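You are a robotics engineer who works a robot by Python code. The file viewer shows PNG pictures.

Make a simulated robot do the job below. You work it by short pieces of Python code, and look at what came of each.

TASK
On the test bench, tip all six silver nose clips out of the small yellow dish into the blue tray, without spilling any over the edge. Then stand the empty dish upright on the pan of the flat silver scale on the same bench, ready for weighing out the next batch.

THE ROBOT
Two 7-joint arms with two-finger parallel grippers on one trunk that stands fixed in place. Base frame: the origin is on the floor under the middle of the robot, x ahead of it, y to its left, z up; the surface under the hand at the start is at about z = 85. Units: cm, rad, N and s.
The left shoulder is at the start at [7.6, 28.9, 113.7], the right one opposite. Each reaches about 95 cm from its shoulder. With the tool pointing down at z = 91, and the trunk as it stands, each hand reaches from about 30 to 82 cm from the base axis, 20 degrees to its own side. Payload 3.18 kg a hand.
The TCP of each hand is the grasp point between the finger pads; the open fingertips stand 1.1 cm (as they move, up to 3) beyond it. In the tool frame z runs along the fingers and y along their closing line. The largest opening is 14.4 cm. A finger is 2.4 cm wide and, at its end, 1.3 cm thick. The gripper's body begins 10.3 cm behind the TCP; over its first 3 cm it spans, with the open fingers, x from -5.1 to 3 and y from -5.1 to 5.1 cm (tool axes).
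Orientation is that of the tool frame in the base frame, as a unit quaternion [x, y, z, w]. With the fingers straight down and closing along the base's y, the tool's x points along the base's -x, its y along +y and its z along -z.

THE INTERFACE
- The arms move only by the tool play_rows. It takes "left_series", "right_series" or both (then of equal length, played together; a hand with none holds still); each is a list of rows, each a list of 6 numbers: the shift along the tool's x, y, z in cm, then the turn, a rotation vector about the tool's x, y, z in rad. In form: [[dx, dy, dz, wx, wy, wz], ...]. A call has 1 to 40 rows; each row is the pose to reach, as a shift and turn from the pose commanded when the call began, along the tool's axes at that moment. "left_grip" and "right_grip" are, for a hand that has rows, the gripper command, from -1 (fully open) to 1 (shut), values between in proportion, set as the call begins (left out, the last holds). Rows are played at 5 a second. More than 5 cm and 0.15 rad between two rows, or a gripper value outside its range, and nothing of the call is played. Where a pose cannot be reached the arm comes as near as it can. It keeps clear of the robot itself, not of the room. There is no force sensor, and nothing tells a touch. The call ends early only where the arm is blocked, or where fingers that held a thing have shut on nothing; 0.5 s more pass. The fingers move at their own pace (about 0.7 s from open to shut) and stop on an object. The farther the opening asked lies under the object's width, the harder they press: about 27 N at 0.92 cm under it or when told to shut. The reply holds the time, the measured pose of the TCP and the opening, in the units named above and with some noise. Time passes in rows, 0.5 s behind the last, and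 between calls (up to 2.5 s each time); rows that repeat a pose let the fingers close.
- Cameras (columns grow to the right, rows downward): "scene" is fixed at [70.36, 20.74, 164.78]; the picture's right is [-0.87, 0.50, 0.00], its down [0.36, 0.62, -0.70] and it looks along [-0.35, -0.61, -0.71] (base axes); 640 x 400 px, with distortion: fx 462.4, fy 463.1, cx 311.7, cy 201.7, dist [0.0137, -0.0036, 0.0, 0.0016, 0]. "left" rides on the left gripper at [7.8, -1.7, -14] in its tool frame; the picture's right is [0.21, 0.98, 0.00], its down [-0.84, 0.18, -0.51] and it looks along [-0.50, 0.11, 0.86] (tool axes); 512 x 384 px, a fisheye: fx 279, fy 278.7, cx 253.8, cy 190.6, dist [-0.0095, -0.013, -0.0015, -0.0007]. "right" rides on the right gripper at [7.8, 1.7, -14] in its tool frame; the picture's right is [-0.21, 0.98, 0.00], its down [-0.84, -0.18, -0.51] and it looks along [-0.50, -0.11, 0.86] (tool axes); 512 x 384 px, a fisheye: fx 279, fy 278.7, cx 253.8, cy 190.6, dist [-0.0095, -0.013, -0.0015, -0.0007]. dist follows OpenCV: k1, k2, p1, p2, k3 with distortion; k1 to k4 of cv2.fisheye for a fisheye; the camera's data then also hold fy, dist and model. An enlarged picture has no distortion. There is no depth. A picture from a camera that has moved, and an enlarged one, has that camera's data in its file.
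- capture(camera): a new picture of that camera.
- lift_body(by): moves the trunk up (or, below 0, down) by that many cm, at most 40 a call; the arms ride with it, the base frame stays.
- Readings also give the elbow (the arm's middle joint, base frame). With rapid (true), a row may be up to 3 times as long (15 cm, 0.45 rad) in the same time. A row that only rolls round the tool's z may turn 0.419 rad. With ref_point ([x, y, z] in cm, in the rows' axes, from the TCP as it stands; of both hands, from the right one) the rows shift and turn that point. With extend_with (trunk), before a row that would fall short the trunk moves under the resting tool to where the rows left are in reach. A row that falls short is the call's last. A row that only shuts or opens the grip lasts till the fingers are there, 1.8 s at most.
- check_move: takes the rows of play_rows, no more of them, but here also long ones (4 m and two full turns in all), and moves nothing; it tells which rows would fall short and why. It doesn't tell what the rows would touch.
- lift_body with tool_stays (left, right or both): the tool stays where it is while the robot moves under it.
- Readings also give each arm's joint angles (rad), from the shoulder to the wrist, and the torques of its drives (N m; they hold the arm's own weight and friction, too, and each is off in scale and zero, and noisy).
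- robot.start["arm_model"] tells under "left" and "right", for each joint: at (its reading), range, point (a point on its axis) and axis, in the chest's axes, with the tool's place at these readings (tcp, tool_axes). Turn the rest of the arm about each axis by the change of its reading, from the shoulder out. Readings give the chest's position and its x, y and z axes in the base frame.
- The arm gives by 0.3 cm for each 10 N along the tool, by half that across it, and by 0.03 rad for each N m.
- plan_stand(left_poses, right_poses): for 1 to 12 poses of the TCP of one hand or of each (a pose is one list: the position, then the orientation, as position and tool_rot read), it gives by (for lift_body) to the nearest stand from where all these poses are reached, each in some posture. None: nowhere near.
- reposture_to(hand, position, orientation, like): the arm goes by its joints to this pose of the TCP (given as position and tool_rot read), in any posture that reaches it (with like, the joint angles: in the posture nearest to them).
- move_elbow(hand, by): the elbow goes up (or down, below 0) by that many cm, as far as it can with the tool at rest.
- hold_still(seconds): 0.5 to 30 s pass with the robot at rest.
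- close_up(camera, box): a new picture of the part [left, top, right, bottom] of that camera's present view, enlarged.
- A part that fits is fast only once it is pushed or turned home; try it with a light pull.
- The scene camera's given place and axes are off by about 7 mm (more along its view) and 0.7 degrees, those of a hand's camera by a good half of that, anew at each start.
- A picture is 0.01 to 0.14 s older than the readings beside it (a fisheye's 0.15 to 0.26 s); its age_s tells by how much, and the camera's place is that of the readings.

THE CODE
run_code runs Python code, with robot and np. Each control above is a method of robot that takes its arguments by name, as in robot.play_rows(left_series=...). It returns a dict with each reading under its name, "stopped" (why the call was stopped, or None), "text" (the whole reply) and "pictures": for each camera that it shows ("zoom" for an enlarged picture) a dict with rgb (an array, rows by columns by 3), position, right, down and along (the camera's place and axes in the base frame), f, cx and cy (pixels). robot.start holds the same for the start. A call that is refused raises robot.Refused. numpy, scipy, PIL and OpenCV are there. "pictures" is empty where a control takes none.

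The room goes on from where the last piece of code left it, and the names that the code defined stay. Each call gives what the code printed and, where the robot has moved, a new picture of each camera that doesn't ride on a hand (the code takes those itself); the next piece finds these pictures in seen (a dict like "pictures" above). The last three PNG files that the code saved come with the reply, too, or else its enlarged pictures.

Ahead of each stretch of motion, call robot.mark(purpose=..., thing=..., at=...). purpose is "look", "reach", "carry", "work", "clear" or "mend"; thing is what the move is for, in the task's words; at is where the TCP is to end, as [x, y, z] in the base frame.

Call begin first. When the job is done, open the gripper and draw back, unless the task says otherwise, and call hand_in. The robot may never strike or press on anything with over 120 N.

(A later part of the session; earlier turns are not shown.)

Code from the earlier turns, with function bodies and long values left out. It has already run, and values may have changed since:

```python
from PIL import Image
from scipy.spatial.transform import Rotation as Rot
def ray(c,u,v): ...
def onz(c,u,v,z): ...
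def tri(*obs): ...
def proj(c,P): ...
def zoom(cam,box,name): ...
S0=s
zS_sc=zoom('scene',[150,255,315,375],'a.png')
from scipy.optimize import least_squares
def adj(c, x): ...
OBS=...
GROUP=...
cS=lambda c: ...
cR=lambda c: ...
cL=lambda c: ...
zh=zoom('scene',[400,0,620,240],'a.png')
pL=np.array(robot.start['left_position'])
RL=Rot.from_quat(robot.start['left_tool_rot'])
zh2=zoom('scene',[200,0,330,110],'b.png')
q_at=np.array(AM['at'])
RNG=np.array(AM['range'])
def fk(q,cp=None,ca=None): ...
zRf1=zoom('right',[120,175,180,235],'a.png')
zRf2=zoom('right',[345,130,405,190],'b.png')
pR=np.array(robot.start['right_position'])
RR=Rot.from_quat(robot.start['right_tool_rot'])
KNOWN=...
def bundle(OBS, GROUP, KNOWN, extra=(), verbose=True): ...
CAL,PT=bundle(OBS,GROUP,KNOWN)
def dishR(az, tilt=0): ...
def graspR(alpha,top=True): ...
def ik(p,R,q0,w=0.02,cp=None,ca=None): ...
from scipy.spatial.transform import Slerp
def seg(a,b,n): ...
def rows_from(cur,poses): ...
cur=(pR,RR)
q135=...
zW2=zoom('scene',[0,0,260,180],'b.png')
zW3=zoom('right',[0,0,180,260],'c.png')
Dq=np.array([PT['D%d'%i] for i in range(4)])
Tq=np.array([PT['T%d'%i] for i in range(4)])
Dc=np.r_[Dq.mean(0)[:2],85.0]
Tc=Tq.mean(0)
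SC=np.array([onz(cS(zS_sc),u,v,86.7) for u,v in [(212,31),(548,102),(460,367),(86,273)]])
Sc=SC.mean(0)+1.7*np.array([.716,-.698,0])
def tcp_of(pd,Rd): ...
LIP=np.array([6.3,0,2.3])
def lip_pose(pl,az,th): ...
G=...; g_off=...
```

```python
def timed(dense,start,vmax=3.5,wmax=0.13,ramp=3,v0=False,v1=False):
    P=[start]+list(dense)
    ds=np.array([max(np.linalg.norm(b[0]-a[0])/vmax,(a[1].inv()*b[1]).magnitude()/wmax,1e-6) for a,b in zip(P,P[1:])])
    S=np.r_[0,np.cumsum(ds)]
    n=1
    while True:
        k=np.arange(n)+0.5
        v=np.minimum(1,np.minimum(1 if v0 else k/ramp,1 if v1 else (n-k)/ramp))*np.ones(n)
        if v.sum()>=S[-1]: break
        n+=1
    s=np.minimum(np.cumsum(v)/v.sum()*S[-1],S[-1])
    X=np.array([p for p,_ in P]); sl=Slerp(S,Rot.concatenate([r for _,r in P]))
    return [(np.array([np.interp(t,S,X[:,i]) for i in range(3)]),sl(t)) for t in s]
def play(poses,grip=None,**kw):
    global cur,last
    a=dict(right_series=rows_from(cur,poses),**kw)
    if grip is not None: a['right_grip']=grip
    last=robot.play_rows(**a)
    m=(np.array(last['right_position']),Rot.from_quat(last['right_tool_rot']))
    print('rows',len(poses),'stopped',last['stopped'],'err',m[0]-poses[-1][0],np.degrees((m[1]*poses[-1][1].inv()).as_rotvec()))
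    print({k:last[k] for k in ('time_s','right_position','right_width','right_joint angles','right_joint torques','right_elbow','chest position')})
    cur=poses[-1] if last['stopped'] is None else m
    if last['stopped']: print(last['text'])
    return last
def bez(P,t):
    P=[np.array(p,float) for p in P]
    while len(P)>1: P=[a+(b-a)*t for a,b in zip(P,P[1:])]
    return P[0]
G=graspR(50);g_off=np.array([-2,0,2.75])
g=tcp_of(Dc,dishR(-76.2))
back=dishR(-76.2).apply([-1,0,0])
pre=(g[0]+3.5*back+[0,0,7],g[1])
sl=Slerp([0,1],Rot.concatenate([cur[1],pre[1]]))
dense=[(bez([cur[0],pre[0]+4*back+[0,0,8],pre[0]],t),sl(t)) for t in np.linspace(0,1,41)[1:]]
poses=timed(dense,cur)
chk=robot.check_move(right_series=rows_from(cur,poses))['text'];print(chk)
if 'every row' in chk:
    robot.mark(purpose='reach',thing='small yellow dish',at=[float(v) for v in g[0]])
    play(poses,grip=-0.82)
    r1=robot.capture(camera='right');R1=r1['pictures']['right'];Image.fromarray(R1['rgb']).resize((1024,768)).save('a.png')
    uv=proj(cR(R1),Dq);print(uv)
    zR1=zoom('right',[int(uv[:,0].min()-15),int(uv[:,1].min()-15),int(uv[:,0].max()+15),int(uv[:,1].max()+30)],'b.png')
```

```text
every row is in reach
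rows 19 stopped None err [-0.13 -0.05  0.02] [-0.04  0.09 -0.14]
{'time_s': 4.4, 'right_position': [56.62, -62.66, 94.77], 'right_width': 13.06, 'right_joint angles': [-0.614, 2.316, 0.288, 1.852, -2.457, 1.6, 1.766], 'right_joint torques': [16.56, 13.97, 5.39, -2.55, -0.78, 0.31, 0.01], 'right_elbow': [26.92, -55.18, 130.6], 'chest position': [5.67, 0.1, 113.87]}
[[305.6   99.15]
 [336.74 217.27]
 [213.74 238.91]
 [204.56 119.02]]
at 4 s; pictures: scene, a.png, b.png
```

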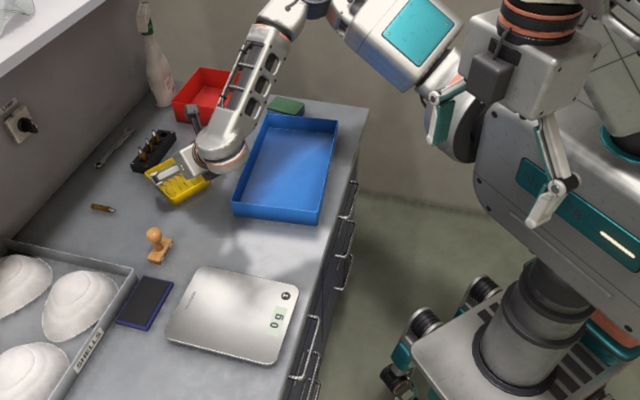

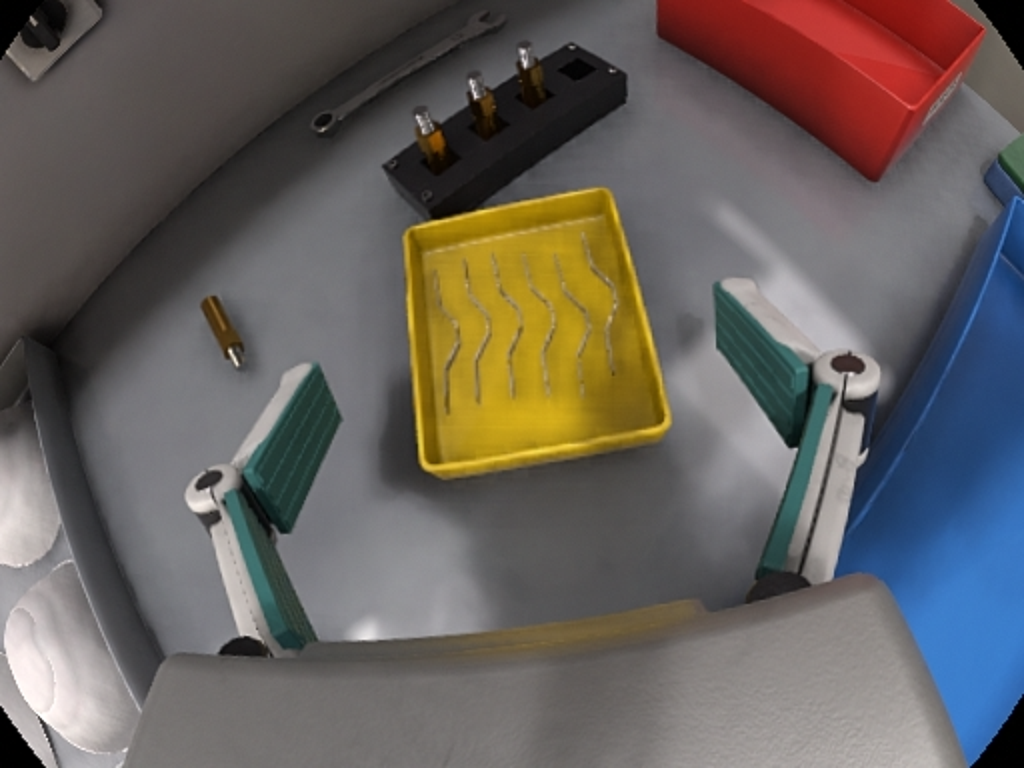

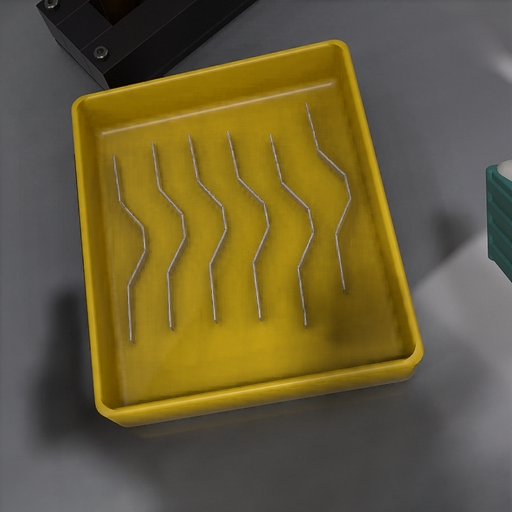

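```python
for n,uv in {'D0':(344,42),'D1':(421,360),'D2':(101,412),'D3':(75,100),'K0':(101,52),'K1':(52,2)}.items():
    print(n,proj(cR(zR1),PT[n]),uv); OBS[n].append(('R1',zR1,*uv))
OBS['Db1'].append(('R1',zR1,411,376));OBS['Db2'].append(('R1',zR1,122,426))
CAL,PT=bundle(OBS,GROUP,KNOWN,extra=['R1'])
Dq=np.array([PT['D%d'%i] for i in range(4)]);Tq=np.array([PT['T%d'%i] for i in range(4)])
Q=Dq;print([round(np.linalg.norm(Q[i]-Q[(i+1)%4]),2) for i in range(4)], Q.mean(0),[round(np.degrees(np.arctan2(*(Q[(i+1)%4]-Q[i])[[1,0]])),1) for i in range(4)])
zh3=zoom('scene',[135,80,275,215],'a.png')
print(proj(cS(zh3),[cur[0]+cur[1].apply(P) for P in [(7.8,1.7,-14),(10,1.7,-14),(10,1.7,-18),(0,0,0)]]))
zf1=zoom('right',[135,165,195,225],'b.png');zf2=zoom('right',[330,125,390,185],'c.png')
```

```text
D0 [[346.57  54.81]] (344, 42)
D1 [[426.32 370.22]] (421, 360)
D2 [[104.16 425.15]] (101, 412)
D3 [[ 78.24 111.23]] (75, 100)
K0 [[103.76  62.29]] (101, 52)
K1 [[54.03 11.54]] (52, 2)
D0 [ 54.55 -75.56  87.24] [ 1.2 -0.7] [-0.7  1.9] [-0.6 -0.1] [-0.3  1.6]
D1 [ 51.58 -63.43  87.26] [0.1 0.8] [-0.7  0.3] [0.7 0.2] [ 0.4 -0.2]
D2 [ 61.94 -60.95  87.25] [-0.8  0.4] [-0.6 -0.6] [-0.7 -0.5] [-0.2  0.7]
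D3 [ 64.91 -73.17  87.25] [-1.  -0.4] [ 0.5 -0.1] [-0.5 -0.2] [0.5 0.5]
Db1 [ 51.66 -63.41  84.96] [-0.2 -3. ] [0.1 0.2] [1.9 1.5] [ 0.8 -0.2]
Db2 [ 61.9  -60.89  84.98] [ 1.5 -0.1] [-0.4 -0.1] [ 1.7 -0.4] [-1.1 -1. ]
T0 [ 29.46 -76.67  89.65] [ 1.1 -0.2] [-0.1  0.5] [-0.4  0.8]
T1 [ 14.46 -64.1   89.66] [-1.6  1.7] [-0.4 -0.6] [ 0.3 -0.6]
T2 [ 35.88 -38.28  89.64] [-1.2 -0. ] [ 1.7 -1.3] [-2.2  0.2]
T3 [ 51.   -50.88  89.65] [0.2 0.6] [-0.7  0.2] [ 0.  -0.1]
Tbtn [ 51.   -24.73  86.59] [0.4 0.4] [0.  0.2] [-0.4  0. ]
P0 [ 53.64 -23.7   86.54] [0.3 0. ] [-0.4  0.4] [ 0.2 -0.1]
P1 [ 51.9  -22.1   86.55] [-1.2  0.6] [0.4 0. ] [ 0.  -1.5]
P2 [ 56.12 -17.85  86.54] [-0.  -0.2] [-0.3 -0.1] [0.3 0.1]
P3 [ 57.86 -19.46  86.53] [ 0.7 -0.6] [0.5 0.7] [-0.2  0.6]
K0 [ 64.   -75.09  87.69] [-0.2  0.4] [ 0.2 -0.1] [-0.3 -0.1] [ 0.1 -0.1]
K1 [ 66.55 -77.66  87.69] [-0.2  0.6] [ 0.9 -0.9] [-0.9  0.1] [-0.2 -0.6]
known R [  0.8 -10. ]
known R [ 3.18 -3.09]
known R [-1.18 -2.57]
known R [-0.42  0.72]
known S [ 0.44 -1.16]
known S [-0.34  0.51]
known S [ 4.82 -1.9 ]
[[ 0.38  0.21  0.33]
 [-0.13 -0.16 -0.27]
 [ 0.21 -0.28 -0.07]
 [ 0.01  0.03  0.  ]] [[-0.89 -0.67  0.54]
 [-0.08 -0.62  0.19]
 [ 0.09 -0.15 -0.01]
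 [-0.05  0.01  0.02]] sd [0.08 0.11 0.13]
[np.float64(12.49), np.float64(10.65), np.float64(12.58), np.float64(10.63)] [ 58.25 -68.28  87.25] [np.float64(103.8), np.float64(13.5), np.float64(-76.3), np.float64(-167.0)]
[[278.71 106.9 ]
 [261.91  77.46]
 [279.53  63.66]
 [258.36 244.46]]
at 4 s; pictures: a.png, b.png, c.png
```

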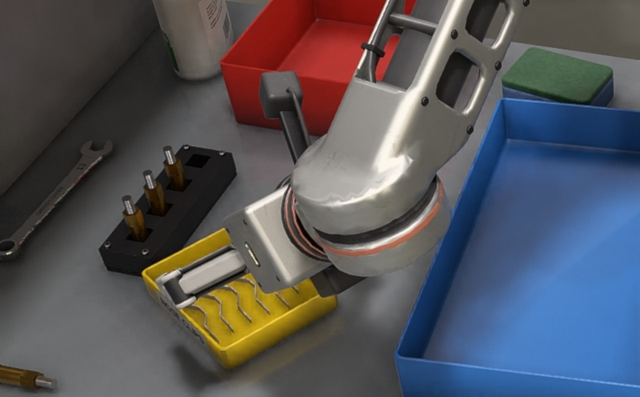

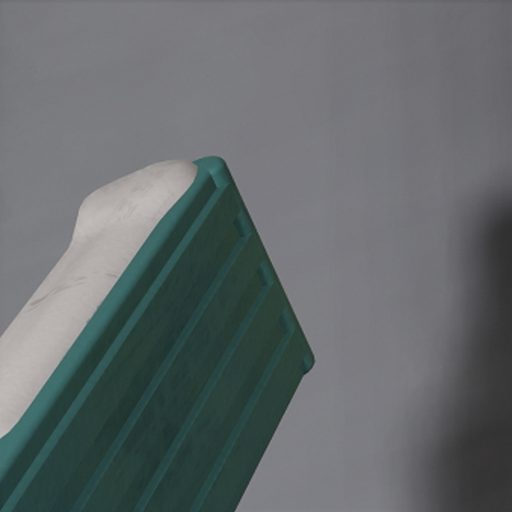

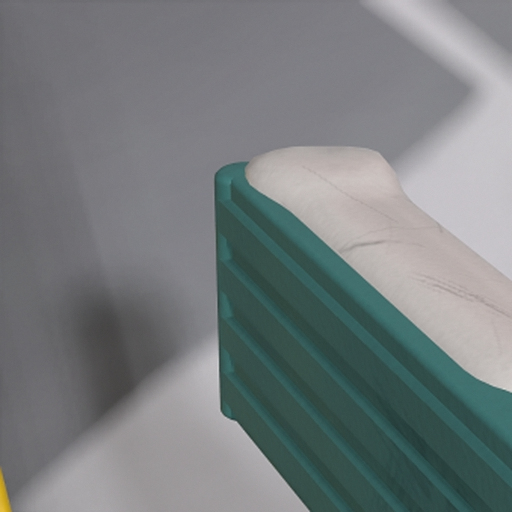

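```python
def tip(c,u,v,xx,pose):
    o,d=ray(cR(c),u,v);o=pose[1].inv().apply(o-pose[0]);d=pose[1].inv().apply(d);return o+d*(xx-o[0])/d[0]
m1=(np.array(last['right_position']),Rot.from_quat(last['right_tool_rot']))
print(tip(zRf1,361,332,-1.2,(pR,RR)),tip(zRf1,258,118,1.2,(pR,RR)),tip(zRf2,191,390,-1.2,(pR,RR)),tip(zRf2,191,146,1.2,(pR,RR)))
print(tip(zf1,316,365,-1.2,m1),tip(zf1,221,155,1.2,m1),tip(zf2,220,414,-1.2,m1),tip(zf2,214,170,1.2,m1))
```

```text
[-1.2  -7.15  0.92] [ 1.2  -7.21  1.05] [-1.2   7.19  1.05] [1.2  7.21 1.11]
[-1.2  -6.81  1.72] [ 1.2  -6.87  1.86] [-1.2   6.38  1.91] [1.2 6.4 2. ]
at 4 s; pictures: none, as the robot has not moved
```

```python
Dc=np.r_[Dq.mean(0)[:2],85.0];Tc=Tq.mean(0)
g_off=np.array([-2.4,0,3.05])
g=tcp_of(Dc,dishR(-76.4))
poses=timed(seg(cur,g,20),cur,vmax=1.8,ramp=2)
robot.mark(purpose='reach',thing='small yellow dish',at=[float(v) for v in g[0]])
play(poses)
if last['stopped'] is None and np.linalg.norm(np.array(last['right_position'])-g[0])<0.3:
    play([cur],grip=-0.35)
R2=robot.capture(camera='right')['pictures']['right'];Image.fromarray(R2['rgb']).resize((1024,768)).save('a.png')
zg=zoom('scene',[130,135,230,215],'b.png')
```

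```text
rows 7 stopped None err [-0.21 -0.14 -0.26] [-0.15  0.12 -0.04]
{'time_s': 6.2, 'right_position': [57.47, -66.08, 87.79], 'right_width': 13.06, 'right_joint angles': [-0.801, 2.278, 0.309, 1.74, -2.519, 1.487, 1.854], 'right_joint torques': [17.3, 10.95, 5.07, -2.95, -0.69, 0.23, 0.01], 'right_elbow': [28.84, -55.98, 126.04], 'chest position': [5.67, 0.1, 113.87]}
at 6 s; pictures: scene, a.png, b.png
```

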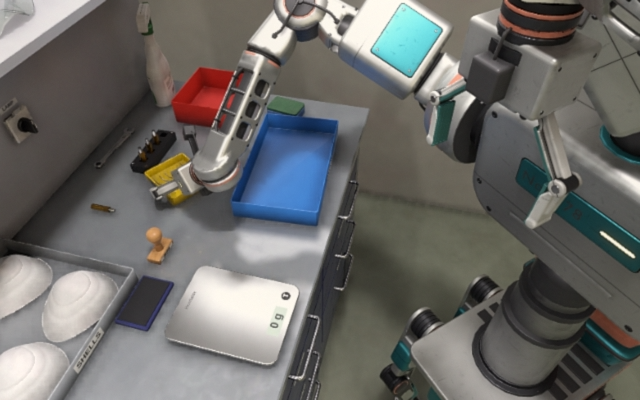

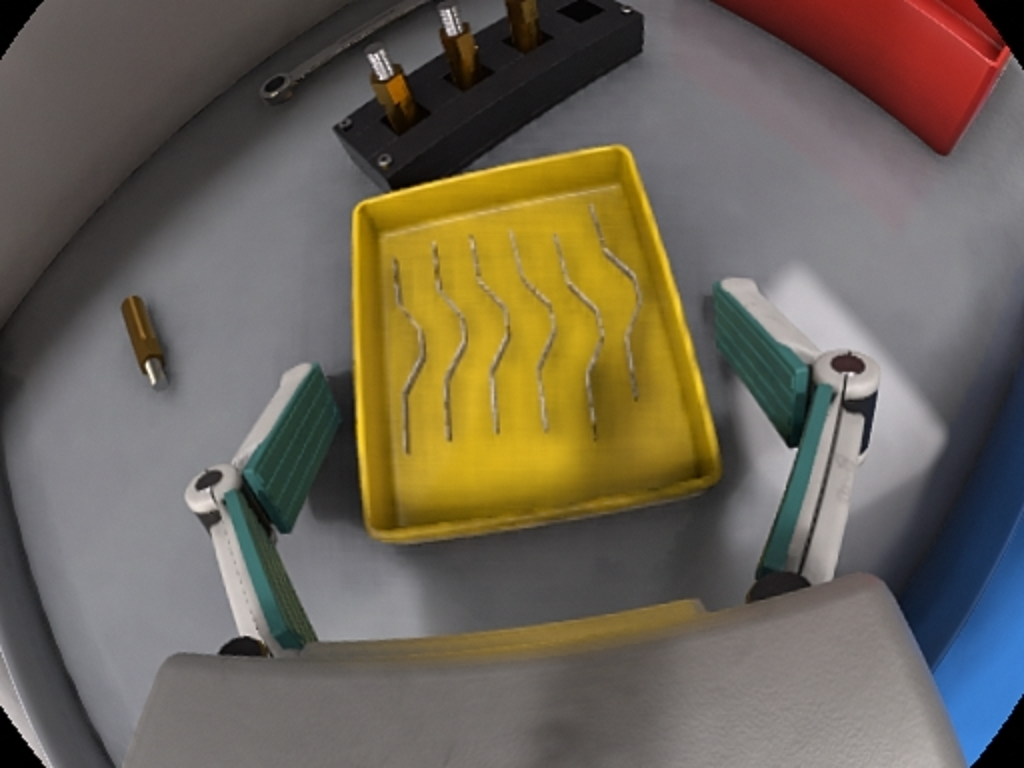

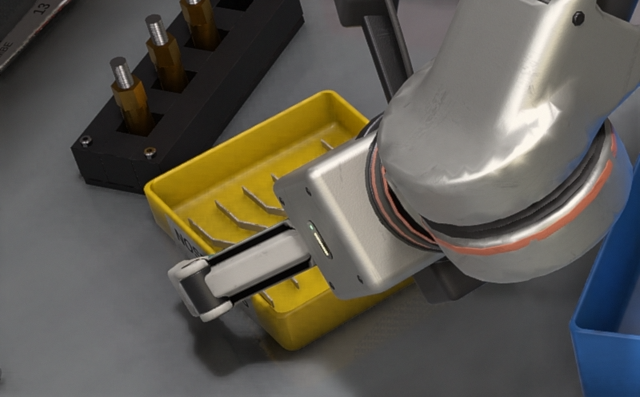

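```python
tgt=(cur[0]+[0.12,0.05,0.15],cur[1])
play([tgt]*3,grip=-0.35)
R3=robot.capture(camera='right')['pictures']['right'];Image.fromarray(R3['rgb']).resize((1024,768)).save('a.png')
zg=zoom('scene',[130,135,230,215],'b.png')
```

```text
rows 3 stopped None err [-0.03 -0.03 -0.12] [-0.15  0.12 -0.04]
{'time_s': 6.9, 'right_position': [57.77, -65.92, 88.08], 'right_width': 11.0, 'right_joint angles': [-0.799, 2.279, 0.311, 1.737, -2.513, 1.487, 1.848], 'right_joint torques': [18.05, 12.38, 5.26, -2.85, -0.74, 0.39, -0.03], 'right_elbow': [28.84, -55.98, 126.04], 'chest position': [5.68, 0.09, 113.87]}
at 7 s; pictures: scene, a.png, b.png
```

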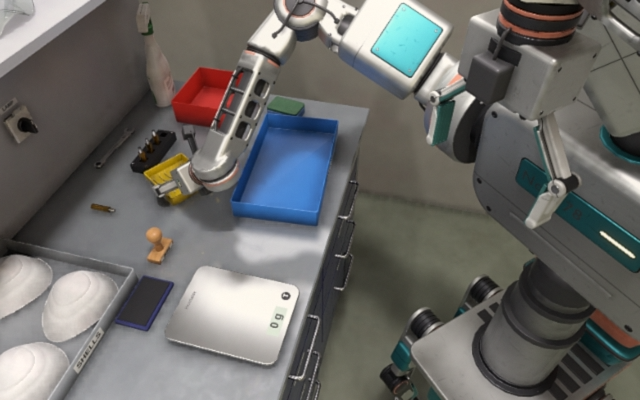

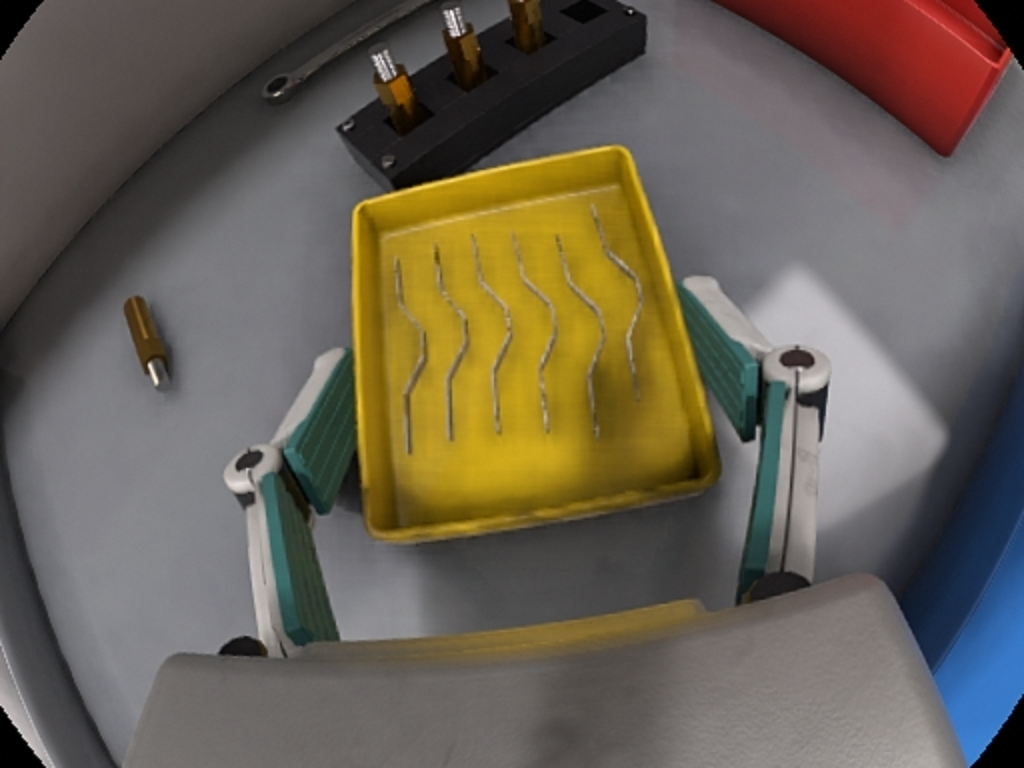

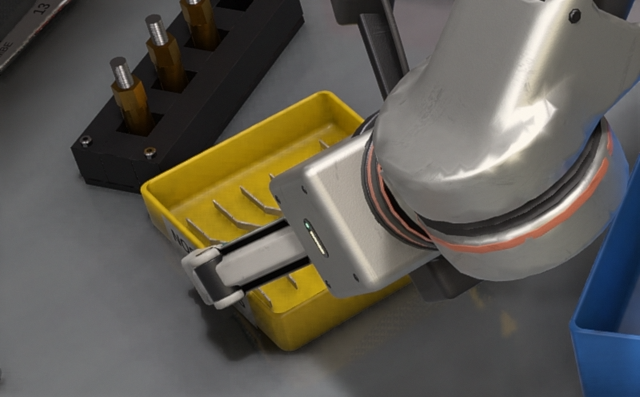

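```python
m3=(np.array(last['right_position']),Rot.from_quat(last['right_tool_rot']))
rim=np.array([onz(cR(R3),u/2,v/2,87.35) for u,v in [(626,147),(719,478),(370,533),(354,207)]]);print(rim,rim.mean(0))
g_off=np.array([-2.3,0,2.9])
AZ=-127.;U=dishR(-129.6).apply([1,0,0]);V=dishR(-129.6).apply([0,1,0])
lip0=np.r_[Tc[:2],0]-2.5*U
over=lip_pose(lip0+[0,0,94.3],AZ,8)
sl=Slerp([0,1],Rot.concatenate([cur[1],over[1]]))
ss=lambda t:(lambda x:x*x*(3-2*x))(np.clip(t,0,1))
dense=[(bez([cur[0],cur[0]+[0,0,11]+1.5*back,over[0]+[10,-5,3],over[0]],t),sl(ss((t-0.12)/0.88))) for t in np.linspace(0,1,61)[1:]]
import itertools
def boxpts(xs,ys,zs,n=5): return np.array(list(itertools.product(np.linspace(*xs,n),np.linspace(*ys,n),np.linspace(*zs,n))))
HP={'cam':boxpts((6,10.5),(0,3.5),(-17.5,-13.5)),'body':boxpts((-5.5,3),(-5.1,5.1),(-18,-10.3)),'fing':boxpts((-1.3,1.3),(-7.7,7.7),(-4,2.6)),'wrist':boxpts((-6,6),(-6,6),(-30,-20))}
DP=boxpts((-6.5,6.5),(-5.5,5.5),(0,2.4),9)
rimpts=np.concatenate([np.linspace(Tq[i],Tq[(i+1)%4],60) for i in range(4)])
def clear(poses):
    out={}
    for p,R_ in poses:
        Rd=R_*G.inv();pd=p-Rd.apply(g_off)
        for k,X in [('dish',pd+Rd.apply(DP))]+[(k,p+R_.apply(v)) for k,v in HP.items()]:
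            d=np.linalg.norm(X[:,None]-rimpts[None],axis=2).min();o=out.get(k,(99,999));out[k]=(round(min(o[0],d),1),round(min(o[1],X[:,2].min()),1))
    return out
poses=timed(dense,cur,vmax=2.6,wmax=0.1)
print(clear(poses))
def lipz(th): return np.interp(th,[8,35,60,100,108,120,130,140],[94.3,91.2,89.0,88.5,88.8,90.8,93.8,97])
pour=[lip_pose(lip0+[0,0,lipz(th)],AZ,th) for th in np.arange(10,131,2.)]
print(clear(pour))
chk=robot.check_move(right_series=rows_from(cur,poses+pour[4::7]))['text'];print(len(poses),chk)
if 'every row' in chk and min(v[0] for v in clear(poses).values())>1.5:
    robot.mark(purpose='carry',thing='small yellow dish with the nose clips, to the blue tray',at=[float(v) for v in over[0]])
    play(poses)
    R4=robot.capture(camera='right')['pictures']['right'];Image.fromarray(R4['rgb']).resize((1024,768)).save('a.png')
```

```text
[[ 54.8  -75.87  87.35]
 [ 51.86 -63.64  87.35]
 [ 62.22 -61.18  87.35]
 [ 65.33 -73.32  87.35]] [ 58.55 -68.5   87.35]
{'dish': (np.float64(3.3), np.float64(85.7)), 'cam': (np.float64(14.4), np.float64(101.9)), 'body': (np.float64(2.9), np.float64(91.0)), 'fing': (np.float64(4.0), np.float64(86.0)), 'wrist': (np.float64(7.2), np.float64(96.9))}
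{'dish': (np.float64(4.2), np.float64(87.7)), 'cam': (np.float64(3.0), np.float64(92.0)), 'body': (np.float64(9.5), np.float64(98.7)), 'fing': (np.float64(4.1), np.float64(93.3)), 'wrist': (np.float64(10.6), np.float64(97.6))}
16 every row is in reach
rows 16 stopped None err [-0.26 -0.07 -0.02] [0.02 0.07 0.16]
{'time_s': 10.7, 'right_position': [39.11, -48.89, 96.07], 'right_width': 11.0, 'right_joint angles': [-0.604, 2.307, 0.504, 2.037, -2.072, 2.206, 2.257], 'right_joint torques': [15.44, 10.41, 5.33, -1.93, 0.01, 0.58, -0.08], 'right_elbow': [26.65, -54.66, 131.04], 'chest position': [5.68, -0.16, 113.87]}
at 11 s; pictures: scene, a.png
```

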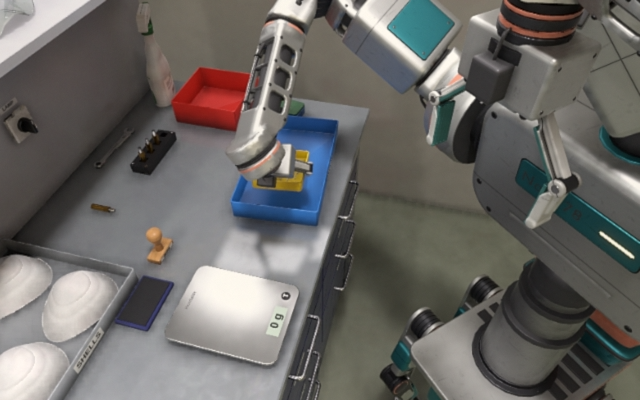

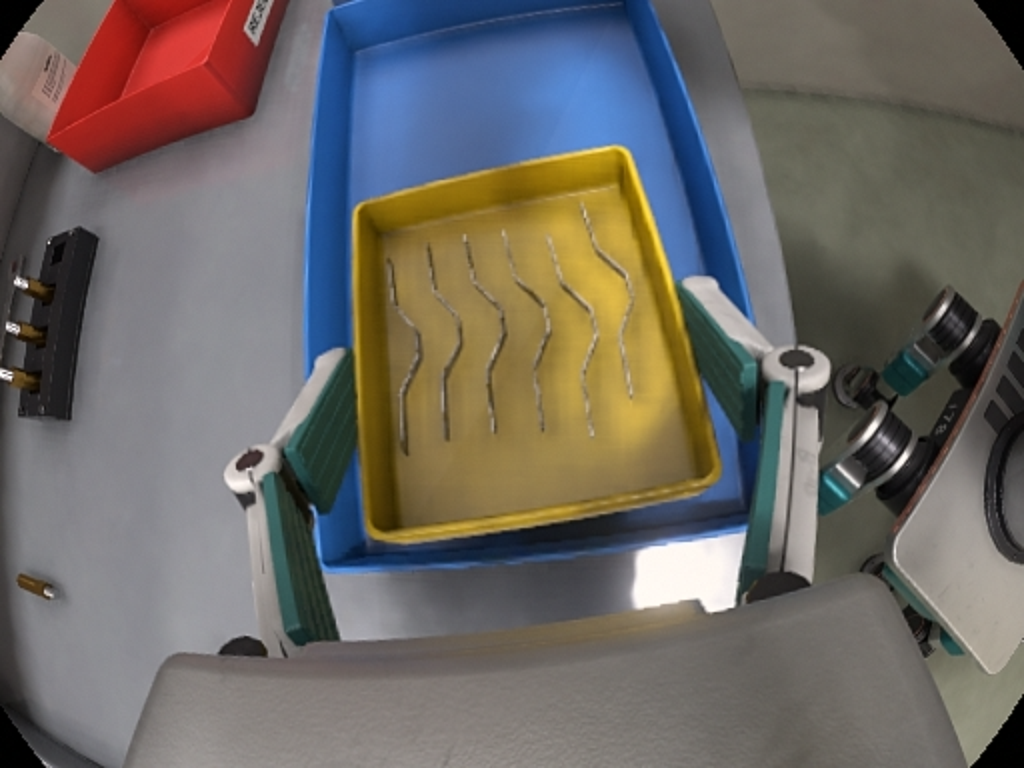

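```python
pour=[lip_pose(lip0+[0,0,lipz(th)],AZ,th) for th in np.arange(10,117,2.)]
poses=timed(pour,cur,vmax=2.5,wmax=0.085)
chk=robot.check_move(right_series=rows_from(cur,poses))['text'];print(len(poses),chk)
if 'every row' in chk:
    robot.mark(purpose='work',thing='tip the six nose clips from the yellow dish into the blue tray',at=[float(v) for v in poses[-1][0]])
    play(poses)
    R5=robot.capture(camera='right')['pictures']['right'];Image.fromarray(R5['rgb']).resize((1024,768)).save('a.png')
    zt=zoom('scene',[210,95,370,235],'b.png')
```

```text
26 every row is in reach
rows 26 stopped None err [-0.03 -0.06  0.05] [-0.26  0.05  0.12]
{'time_s': 16.3, 'right_position': [31.67, -59.06, 97.65], 'right_width': 11.0, 'right_joint angles': [-0.304, 0.749, 1.244, 1.74, -2.004, 2.423, 1.164], 'right_joint torques': [-0.1, 25.27, 4.9, 7.53, 1.09, 0.55, 0.0], 'right_elbow': [-1.98, -55.93, 90.58], 'chest position': [5.65, -0.02, 113.88]}
at 17 s; pictures: scene, a.png, b.png
```

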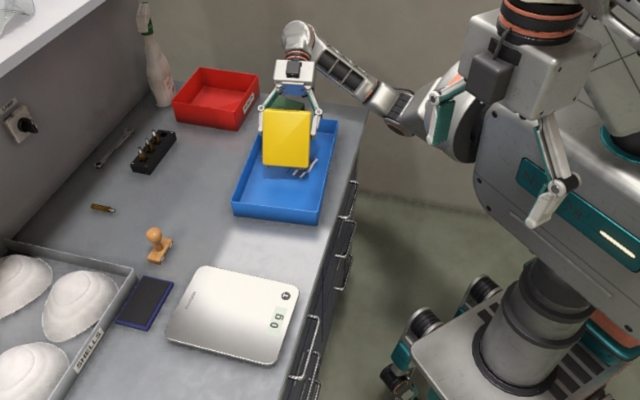

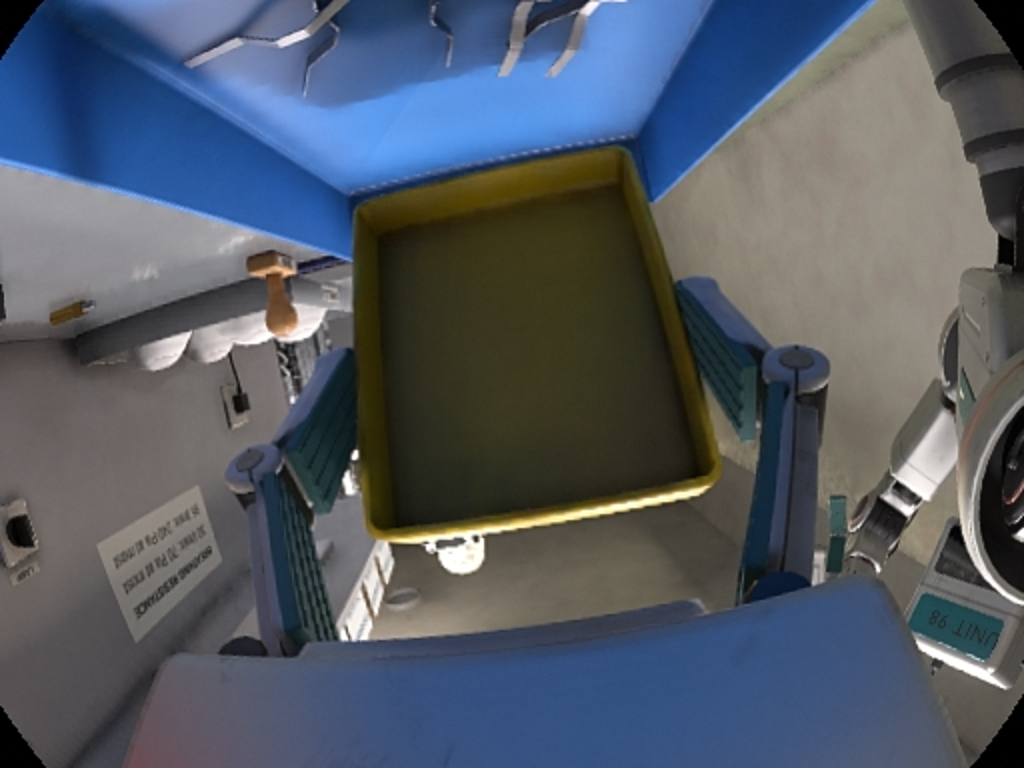

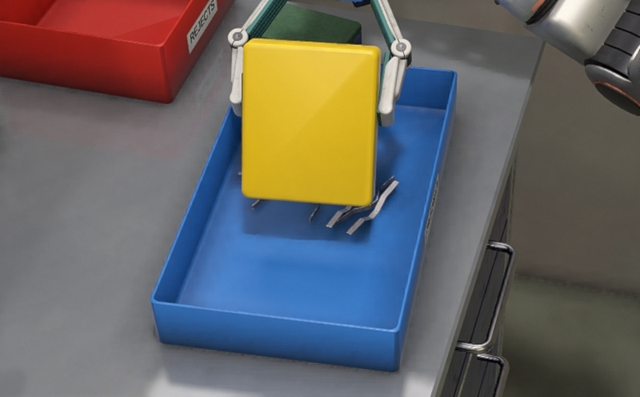

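```python
print(last['chest axes'],last['trunk travel left (down, up)'])
def dik(q,poses,W=np.ones(7),bias=0):
    out=[]
    for p,R_ in poses:
        for it in range(12):
            pp,Rm,js,ax=fk(q)
            J=np.r_[np.cross(ax,pp-js).T/30,ax.T]
            e=np.r_[(p-pp)/30,(R_*Rot.from_matrix(Rm).inv()).as_rotvec()]
            Wi=np.diag(1/W);Jp=Wi@J.T@np.linalg.inv(J@Wi@J.T+1e-5*np.eye(6))
            q=q+Jp@e*(0.4 if it<6 else 1)
            if it==0: q=q+bias*(np.eye(7)-Jp@J)@((RNG.mean(1)-q)/np.ptp(RNG,axis=1)**2)*16
            q=np.clip(q,RNG[:,0],RNG[:,1])
        out.append(q)
    return np.array(out)
qa=np.array([-0.604, 2.307, 0.504, 2.037, -2.072, 2.206, 2.257]);qb=np.array(last['right_joint angles'])
pour_poses=poses
for b in (0,0.02,0.05):
    Qs=dik(qa,pour_poses,bias=b);print(b,Qs[-1],fk(Qs[-1])[2][3],'real',qb)
SC=np.array([onz(cS(zS_sc),u,v,86.55) for u,v in [(212,31),(548,102),(460,367),(86,273)]]);Sc=SC.mean(0)+1.6*np.array([.716,-.698,0]);print(Sc)
above=tcp_of(Sc+[0,0,4],dishR(-44.3))
def ret_path(t):
    th=116*(1-ss(t/0.62)*0.5-0.5*np.sin(np.clip(t/0.62,0,1)*np.pi/2))
    az=AZ+(-44.3-AZ)*ss((t-0.35)/0.65)
    s_=ss((t-0.2)/0.8)*0.5+0.5*np.clip(t,0,1)
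    p=bez([cur[0],cur[0]+[3,4,7],above[0]+[-4,-3,9],above[0]],s_)
    return (p,dishR(az,th)*G)
dense=[ret_path(t) for t in np.linspace(0,1,101)[1:]]
poses=timed(dense,cur,vmax=2.8,wmax=0.12)
print(len(poses),clear(poses))
for b in (0,0.05):
    Qs=dik(qb,poses,bias=b)
    for q,(p,_) in list(zip(Qs,poses))[::2]:
        js=fk(q)[2];print(p,q,'elbow',js[3],'off edge',round((69-js[3][0]+js[3][1])/1.414,1),'wrist',js[5])
print(robot.check_move(right_series=rows_from(cur,poses+[tcp_of(Sc,dishR(-44.3))]))['text'])
```

```text
[[0.9923, 0.0, -0.1238], [0.0, 1.0, 0.0], [0.1238, 0.0, 0.9923]] [-21.9, 15.0]
0 [-0.15  0.71  1.26  1.74 -2.29  2.69  1.02] [  1.74 -54.72  88.62] real [-0.3   0.75  1.24  1.74 -2.    2.42  1.16]
0.02 [ 1.28  2.16 -1.6   1.74 -0.59  1.48  0.83] [ -8.58 -60.73 120.6 ] real [-0.3   0.75  1.24  1.74 -2.    2.42  1.16]
0.05 [ 1.26  2.16 -1.6   1.74 -0.57  1.48  0.82] [ -8.4  -60.74 120.95] real [-0.3   0.75  1.24  1.74 -2.    2.42  1.16]
[ 62.1  -27.95  86.55]
31 {'dish': (np.float64(4.2), np.float64(89.9)), 'cam': (np.float64(4.5), np.float64(93.9)), 'body': (np.float64(10.5), np.float64(95.9)), 'fing': (np.float64(6.1), np.float64(90.8)), 'wrist': (np.float64(12.3), np.float64(100.7))}
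[ 31.74 -58.95  97.68] [-0.31  0.76  1.25  1.75 -2.01  2.42  1.17] elbow [ -1.66 -55.88  91.  ] off edge 10.5 wrist [ 18.06 -77.09 108.33]
[ 32.01 -58.59  98.19] [-0.35  0.82  1.26  1.82 -2.07  2.43  1.23] elbow [ -1.87 -57.43  93.09] off edge 9.5 wrist [ 19.5  -75.19 112.25]
[ 32.45 -58.03  98.78] [-0.43  0.93  1.27  1.92 -2.17  2.44  1.31] elbow [ -1.71 -59.72  96.66] off edge 7.8 wrist [ 22.24 -71.57 117.28]
[ 32.92 -57.44  99.25] [-0.51  1.05  1.28  2.   -2.28  2.48  1.39] elbow [ -0.77 -61.89 100.77] off edge 5.6 wrist [ 25.58 -67.19 121.18]
[ 33.49 -56.75  99.7 ] [-0.61  1.2   1.3   2.07 -2.39  2.54  1.46] elbow [  1.24 -63.75 105.33] off edge 2.8 wrist [ 29.41 -62.16 123.86]
[ 34.38 -55.65 100.24] [-0.73  1.37  1.32  2.12 -2.52  2.65  1.52] elbow [  4.88 -65.02 110.18] off edge -0.6 wrist [ 33.79 -56.44 125.32]
[ 35.75 -54.01 100.83] [-0.85  1.57  1.34  2.13 -2.75  2.86  1.47] elbow [ 10.46 -65.17 114.65] off edge -4.7 wrist [ 38.67 -50.12 125.44]
[ 37.77 -51.59 101.37] [-0.64  1.83  0.98  2.1  -2.72  2.86  1.59] elbow [ 17.   -63.33 120.86] off edge -8.0 wrist [ 43.83 -43.13 124.2 ]
[ 40.59 -48.25 101.71] [-0.73  2.1   0.94  2.05 -2.68  2.86  1.65] elbow [ 24.34 -58.98 125.58] off edge -10.1 wrist [ 48.09 -35.29 121.85]
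[ 44.08 -44.18 101.68] [-0.82  2.34  0.94  2.   -2.69  2.85  1.64] elbow [ 30.63 -53.28 127.98] off edge -10.5 wrist [ 50.43 -27.39 119.22]
[ 47.65 -40.06 101.22] [-0.89  2.5   0.98  1.97 -2.71  2.8   1.61] elbow [ 34.53 -48.61 128.42] off edge -10.0 wrist [ 50.82 -21.17 117.43]
[ 51.21 -36.02 100.31] [-0.95  2.57  1.05  1.96 -2.75  2.71  1.58] elbow [ 36.58 -46.3  127.43] off edge -9.8 wrist [ 50.35 -17.48 116.53]
[ 54.54 -32.32  98.96] [-1.03  2.57  1.12  1.97 -2.84  2.63  1.51] elbow [ 37.57 -46.21 125.28] off edge -10.5 wrist [ 49.81 -16.35 115.41]
[ 57.41 -29.25  97.16] [-1.09  2.57  1.15  2.   -2.86  2.47  1.49] elbow [ 38.17 -46.18 123.65] off edge -10.9 wrist [ 48.84 -15.76 113.69]
[ 59.65 -27.03  94.85] [-1.12  2.57  1.12  2.04 -2.86  2.26  1.52] elbow [ 38.49 -46.21 122.55] off edge -11.1 wrist [ 47.71 -15.74 111.33]
[ 60.46 -26.34  93.45] [-1.14  2.57  1.1   2.03 -2.86  2.18  1.55] elbow [ 38.64 -46.24 121.96] off edge -11.2 wrist [ 47.71 -16.04 109.92]
[ 31.74 -58.95  97.68] [-0.32  0.76  1.25  1.75 -1.99  2.4   1.18] elbow [ -1.98 -55.98  91.25] off edge 10.6 wrist [ 18.06 -77.09 108.33]
[ 32.01 -58.59  98.19] [-0.4   0.83  1.27  1.82 -2.01  2.36  1.26] elbow [ -2.72 -57.67  93.86] off edge 9.9 wrist [ 19.5  -75.19 112.25]
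[ 32.45 -58.03  98.78] [-0.5   0.94  1.3   1.92 -2.08  2.35  1.36] elbow [ -2.77 -59.99  97.8 ] off edge 8.3 wrist [ 22.24 -71.57 117.28]
[ 32.92 -57.44  99.25] [-0.6   1.07  1.33  2.   -2.19  2.39  1.45] elbow [ -1.7  -62.09 101.98] off edge 6.1 wrist [ 25.58 -67.19 121.18]
[ 33.49 -56.75  99.7 ] [-0.7   1.21  1.36  2.07 -2.32  2.47  1.51] elbow [  0.66 -63.85 106.26] off edge 3.2 wrist [ 29.41 -62.16 123.86]
[ 34.38 -55.65 100.24] [-0.79  1.37  1.37  2.12 -2.49  2.61  1.54] elbow [  4.68 -65.04 110.56] off edge -0.5 wrist [ 33.79 -56.44 125.32]
[ 35.75 -54.01 100.83] [-0.85  1.57  1.34  2.13 -2.75  2.86  1.47] elbow [ 10.46 -65.17 114.65] off edge -4.7 wrist [ 38.67 -50.12 125.44]
[ 37.77 -51.59 101.37] [-0.63  1.83  0.97  2.1  -2.71  2.86  1.6 ] elbow [ 16.98 -63.32 120.91] off edge -8.0 wrist [ 43.83 -43.13 124.2 ]
[ 40.59 -48.25 101.71] [-0.71  2.11  0.91  2.05 -2.61  2.79  1.71] elbow [ 24.26 -58.8  126.13] off edge -9.9 wrist [ 48.09 -35.29 121.85]
[ 44.08 -44.18 101.68] [-0.77  2.36  0.88  2.   -2.53  2.7   1.76] elbow [ 30.44 -52.66 129.25] off edge -10.0 wrist [ 50.43 -27.39 119.22]
[ 47.65 -40.06 101.22] [-0.81  2.54  0.88  1.97 -2.48  2.58  1.79] elbow [ 34.13 -47.39 130.58] off edge -8.8 wrist [ 50.82 -21.17 117.43]
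[ 51.21 -36.02 100.31] [-0.87  2.57  0.94  1.96 -2.51  2.49  1.76] elbow [ 35.4  -46.46 129.5 ] off edge -9.1 wrist [ 50.7  -19.2  116.78]
[ 54.54 -32.32  98.96] [-0.95  2.57  1.02  1.97 -2.64  2.44  1.67] elbow [ 36.59 -46.34 127.38] off edge -9.8 wrist [ 50.1  -17.73 115.64]
[ 57.41 -29.25  97.16] [-1.04  2.57  1.09  2.   -2.77  2.38  1.58] elbow [ 37.65 -46.25 124.99] off edge -10.5 wrist [ 49.   -16.5  113.81]
[ 59.65 -27.03  94.85] [-1.12  2.57  1.12  2.04 -2.86  2.25  1.53] elbow [ 38.45 -46.22 122.67] off edge -11.1 wrist [ 47.73 -15.81 111.33]
[ 60.46 -26.34  93.45] [-1.14  2.57  1.1   2.04 -2.86  2.18  1.55] elbow [ 38.62 -46.24 122.02] off edge -11.2 wrist [ 47.72 -16.07 109.92]
right hand would fall short: row 24, 25, 26, 27, 28, 29, 30, 31, 32 (row 24: joint 2, 5 at its end (1 is at the shoulder); short by 2.9 cm and 0.122 rad; another posture of the arm reaches the last pose; with extend_with the robot looks for a place from which the rows are in reach)
at 17 s; pictures: scene
```

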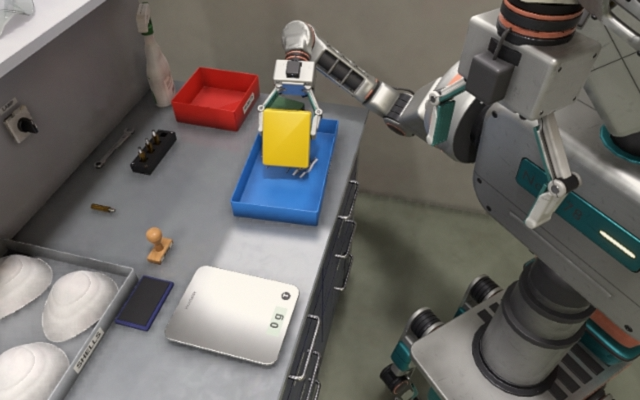

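```python
def make_ret(azf,t0=0.3,t1=0.7):
    above=tcp_of(Sc+[0,0,3],dishR(azf))
    def f(t):
        th=116*(1-ss(t/t1)*0.5-0.5*np.sin(np.clip(t/t1,0,1)*np.pi/2))
        az=AZ+(azf-AZ)*ss((t-t0)/(1-t0))
        s_=ss((t-0.2)/0.8)*0.5+0.5*np.clip(t,0,1)
        return (bez([cur[0],cur[0]+[5,3,6],above[0]+[-3,-6,7],above[0]],s_),dishR(az,th)*G)
    return timed([f(t) for t in np.linspace(0,1,101)[1:]],cur,vmax=2.8,wmax=0.135)
for azf,t0 in ((-44.3,0.1),(0,0.15),(45.7,0.25),(45.7,0.08)):
    poses=make_ret(azf,t0)
    print('AZ',azf,t0,len(poses),{k:tuple(map(float,v)) for k,v in clear(poses).items()})
    Qs=dik(qb,poses,bias=0.02)
    for q,(p,_) in list(zip(Qs,poses))[2::3]+[(Qs[-1],poses[-1])]:
        js=fk(q)[2];print(p,q,'elb',js[3].round(0),'edge',round((69-js[3][0]+js[3][1])/1.414,1),'wr',js[5].round(0))
    print(robot.check_move(right_series=rows_from(cur,poses[::-2][::-1]+[tcp_of(Sc,dishR(azf))]))['text'])
```

```text
AZ -44.3 0.1 28 {'dish': (3.0, 89.6), 'cam': (4.6, 93.9), 'body': (10.5, 94.9), 'fing': (6.1, 89.8), 'wrist': (12.3, 100.7)}
[ 32.31 -58.59  98.22] [-0.37  0.84  1.26  1.83 -2.06  2.4   1.25] elb [ -2. -58.  94.] edge 9.4 wr [ 20. -75. 113.]
[ 33.47 -57.66  99.01] [-0.52  1.05  1.27  1.96 -2.2   2.42  1.37] elb [ -1. -62. 101.] edge 5.7 wr [ 26. -69. 120.]
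[ 35.05 -56.25  99.69] [-0.67  1.3   1.28  2.05 -2.37  2.51  1.38] elb [  3. -65. 108.] edge 0.7 wr [ 33. -61. 124.]
[ 37.8  -53.55 100.3 ] [-0.75  1.58  1.23  2.13 -2.57  2.63  1.36] elb [ 11. -65. 115.] edge -4.9 wr [ 39. -50. 125.]
[ 41.96 -49.19 100.46] [-0.77  1.91  1.08  2.19 -2.66  2.62  1.45] elb [ 20. -62. 122.] edge -9.4 wr [ 43. -38. 123.]
[ 47.29 -43.26  99.81] [-0.85  2.26  1.01  2.19 -2.71  2.54  1.57] elb [ 29. -55. 126.] edge -11.0 wr [ 45. -26. 118.]
[ 52.47 -37.19  98.35] [-0.93  2.49  0.99  2.14 -2.74  2.42  1.63] elb [ 35. -49. 127.] edge -10.4 wr [ 46. -19. 115.]
[ 57.27 -31.12  95.93] [-1.02  2.57  1.04  2.08 -2.79  2.26  1.61] elb [ 37. -46. 125.] edge -10.5 wr [ 47. -17. 112.]
[ 60.31 -26.63  92.77] [-1.14  2.57  1.09  2.04 -2.86  2.17  1.57] elb [ 39. -46. 122.] edge -11.3 wr [ 48. -16. 109.]
[ 60.46 -26.34  92.45] [-1.15  2.57  1.08  2.03 -2.86  2.17  1.57] elb [ 39. -46. 122.] edge -11.3 wr [ 48. -16. 109.]
right hand would fall short: row 12, 13, 14, 15 (row 12: joint 2, 5 at its end (1 is at the shoulder); short by 0.9 cm and 0.017 rad; another posture of the arm reaches the last pose; with extend_with the robot looks for a place from which the rows are in reach)
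AZ 0 0.15 29 {'dish': (2.9, 89.6), 'cam': (4.6, 94.0), 'body': (10.5, 94.9), 'fing': (6.1, 89.8), 'wrist': (12.3, 100.7)}
[ 32.33 -58.58  98.23] [-0.37  0.84  1.26  1.83 -2.06  2.4   1.26] elb [ -2. -58.  94.] edge 9.3 wr [ 20. -75. 113.]
[ 33.52 -57.65  99.05] [-0.52  1.05  1.27  1.97 -2.22  2.42  1.39] elb [ -1. -62. 101.] edge 5.6 wr [ 26. -68. 120.]
[ 35.16 -56.21  99.74] [-0.69  1.32  1.28  2.05 -2.38  2.52  1.38] elb [  4. -65. 109.] edge 0.4 wr [ 33. -60. 124.]
[ 37.76 -53.74 100.31] [-0.76  1.57  1.24  2.14 -2.59  2.63  1.29] elb [ 11. -65. 115.] edge -4.8 wr [ 39. -50. 125.]
[ 41.25 -50.22 100.48] [-0.75  1.82  1.1   2.24 -2.69  2.6   1.3 ] elb [ 18. -63. 120.] edge -8.4 wr [ 41. -39. 123.]
[ 45.54 -45.66 100.07] [-0.79  2.05  1.02  2.35 -2.76  2.45  1.38] elb [ 24. -60. 124.] edge -10.3 wr [ 40. -31. 119.]
[ 50.41 -40.2   98.9 ] [-0.83  2.2   0.96  2.43 -2.86  2.22  1.44] elb [ 28. -57. 126.] edge -11.0 wr [ 38. -26. 116.]
[ 55.29 -34.36  96.81] [-0.83  2.24  0.86  2.43 -2.86  1.8   1.48] elb [ 29. -56. 126.] edge -11.1 wr [ 38. -26. 113.]
[ 59.1  -29.18  93.66] [-0.87  2.23  0.78  2.36 -2.86  1.34  1.45] elb [ 29. -56. 125.] edge -11.5 wr [ 40. -28. 110.]
[ 59.8  -27.95  92.45] [-0.88  2.26  0.74  2.34 -2.86  1.25  1.49] elb [ 30. -55. 125.] edge -11.6 wr [ 41. -28. 109.]
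right hand would fall short: row 14, 15, 16 (row 14: joint 5 at its end (1 is at the shoulder); short by 0.6 cm and 0.035 rad; another posture of the arm reaches the last pose; with extend_with the robot looks for a place from which the rows are in reach)
AZ 45.7 0.25 36 {'dish': (3.0, 89.6), 'cam': (4.6, 93.9), 'body': (9.9, 94.9), 'fing': (6.1, 89.8), 'wrist': (11.4, 100.7)}
[ 32.32 -58.59  98.22] [-0.37  0.84  1.26  1.83 -2.06  2.4   1.25] elb [ -2. -58.  94.] edge 9.3 wr [ 20. -75. 113.]
[ 33.5  -57.71  99.03] [-0.51  1.04  1.27  1.97 -2.22  2.42  1.41] elb [ -1. -62. 100.] edge 5.8 wr [ 26. -68. 120.]
[ 35.24 -56.3   99.75] [-0.66  1.31  1.27  2.07 -2.41  2.52  1.52] elb [  4. -65. 108.] edge 0.4 wr [ 33. -60. 125.]
[ 37.94 -53.93 100.32] [-0.75  1.59  1.21  2.11 -2.59  2.65  1.42] elb [ 11. -65. 115.] edge -5.1 wr [ 40. -50. 125.]
[ 41.05 -51.06 100.49] [-0.72  1.82  1.07  2.19 -2.66  2.61  1.37] elb [ 17. -63. 120.] edge -8.3 wr [ 42. -41. 123.]
[ 44.37 -47.88 100.28] [-0.73  1.98  0.99  2.3  -2.7   2.46  1.37] elb [ 21. -61. 123.] edge -9.6 wr [ 41. -34. 121.]
[ 47.76 -44.5   99.72] [-0.73  2.05  0.92  2.42 -2.79  2.25  1.36] elb [ 23. -60. 125.] edge -10.0 wr [ 38. -30. 118.]
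[ 51.1  -41.05  98.83] [-0.72  2.01  0.84  2.51 -2.86  1.93  1.31] elb [ 22. -61. 124.] edge -9.8 wr [ 35. -31. 115.]
[ 54.24 -37.65  97.63] [-0.69  1.89  0.75  2.5  -2.84  1.47  1.17] elb [ 19. -63. 121.] edge -8.9 wr [ 35. -34. 114.]
[ 57.03 -34.43  96.12] [-0.68  1.81  0.69  2.37 -2.6   0.96  0.89] elb [ 17. -64. 119.] edge -8.2 wr [ 38. -38. 112.]
[ 59.37 -31.41  94.16] [-0.65  1.9   0.55  2.16 -1.98  0.45  0.33] elb [ 19. -63. 121.] edge -8.9 wr [ 44. -42. 110.]
[ 60.5  -29.6   92.45] [-0.77  1.98  0.6   2.03 -1.38  0.35 -0.32] elb [ 22. -62. 122.] edge -10.1 wr [ 47. -43. 109.]
[ 60.5  -29.6   92.45] [-0.77  1.98  0.6   2.03 -1.38  0.35 -0.32] elb [ 22. -62. 122.] edge -10.1 wr [ 47. -43. 109.]
every row is in reach
AZ 45.7 0.08 34 {'dish': (2.6, 89.6), 'cam': (4.6, 93.9), 'body': (9.7, 94.9), 'fing': (6.1, 89.8), 'wrist': (11.4, 100.7)}
[ 32.31 -58.6   98.22] [-0.37  0.84  1.26  1.83 -2.06  2.4   1.25] elb [ -2. -58.  94.] edge 9.3 wr [ 20. -75. 113.]
[ 33.43 -57.77  98.99] [-0.53  1.07  1.26  1.92 -2.17  2.42  1.29] elb [ -1. -62. 101.] edge 5.4 wr [ 26. -70. 120.]
[ 34.71 -56.74  99.57] [-0.7   1.29  1.3   1.99 -2.31  2.5   1.18] elb [  3. -65. 108.] edge 1.1 wr [ 33. -63. 124.]
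[ 36.66 -55.08 100.11] [-0.78  1.46  1.31  2.1  -2.5   2.57  1.03] elb [  7. -65. 112.] edge -2.6 wr [ 37. -54. 125.]
[ 39.23 -52.76 100.44] [-0.76  1.6   1.23  2.24 -2.63  2.55  0.95] elb [ 11. -65. 115.] edge -5.3 wr [ 38. -46. 124.]
[ 42.38 -49.81 100.44] [-0.73  1.69  1.13  2.4  -2.7   2.38  0.95] elb [ 14. -65. 117.] edge -6.7 wr [ 36. -39. 122.]
[ 46.03 -46.24 100.04] [-0.72  1.71  1.04  2.51 -2.77  2.1   0.96] elb [ 15. -64. 118.] edge -7.1 wr [ 34. -37. 119.]
[ 50.05 -42.15  99.15] [-0.74  1.66  0.95  2.51 -2.8   1.69  0.92] elb [ 13. -65. 116.] edge -6.4 wr [ 34. -38. 116.]
[ 54.16 -37.73  97.67] [-0.74  1.64  0.85  2.46 -2.62  1.18  0.76] elb [ 13. -65. 115.] edge -6.1 wr [ 35. -40. 114.]
[ 57.89 -33.37  95.51] [-0.75  1.75  0.75  2.25 -2.18  0.69  0.4 ] elb [ 16. -64. 117.] edge -7.8 wr [ 41. -42. 112.]
[ 60.35 -29.88  92.77] [-0.85  1.92  0.73  2.04 -1.48  0.43 -0.28] elb [ 21. -62. 120.] edge -10.0 wr [ 47. -44. 109.]
[ 60.5  -29.6   92.45] [-0.86  1.94  0.72  2.03 -1.46  0.41 -0.3 ] elb [ 21. -62. 120.] edge -10.2 wr [ 47. -43. 109.]
right hand would fall short: row 11, 12, 13 (row 11: joint 4 at its end (1 is at the shoulder); short by 2.2 cm and 0.192 rad; another posture of the arm reaches the last pose; with extend_with the robot looks for a place from which the rows are in reach)
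at 17 s; pictures: scene
```

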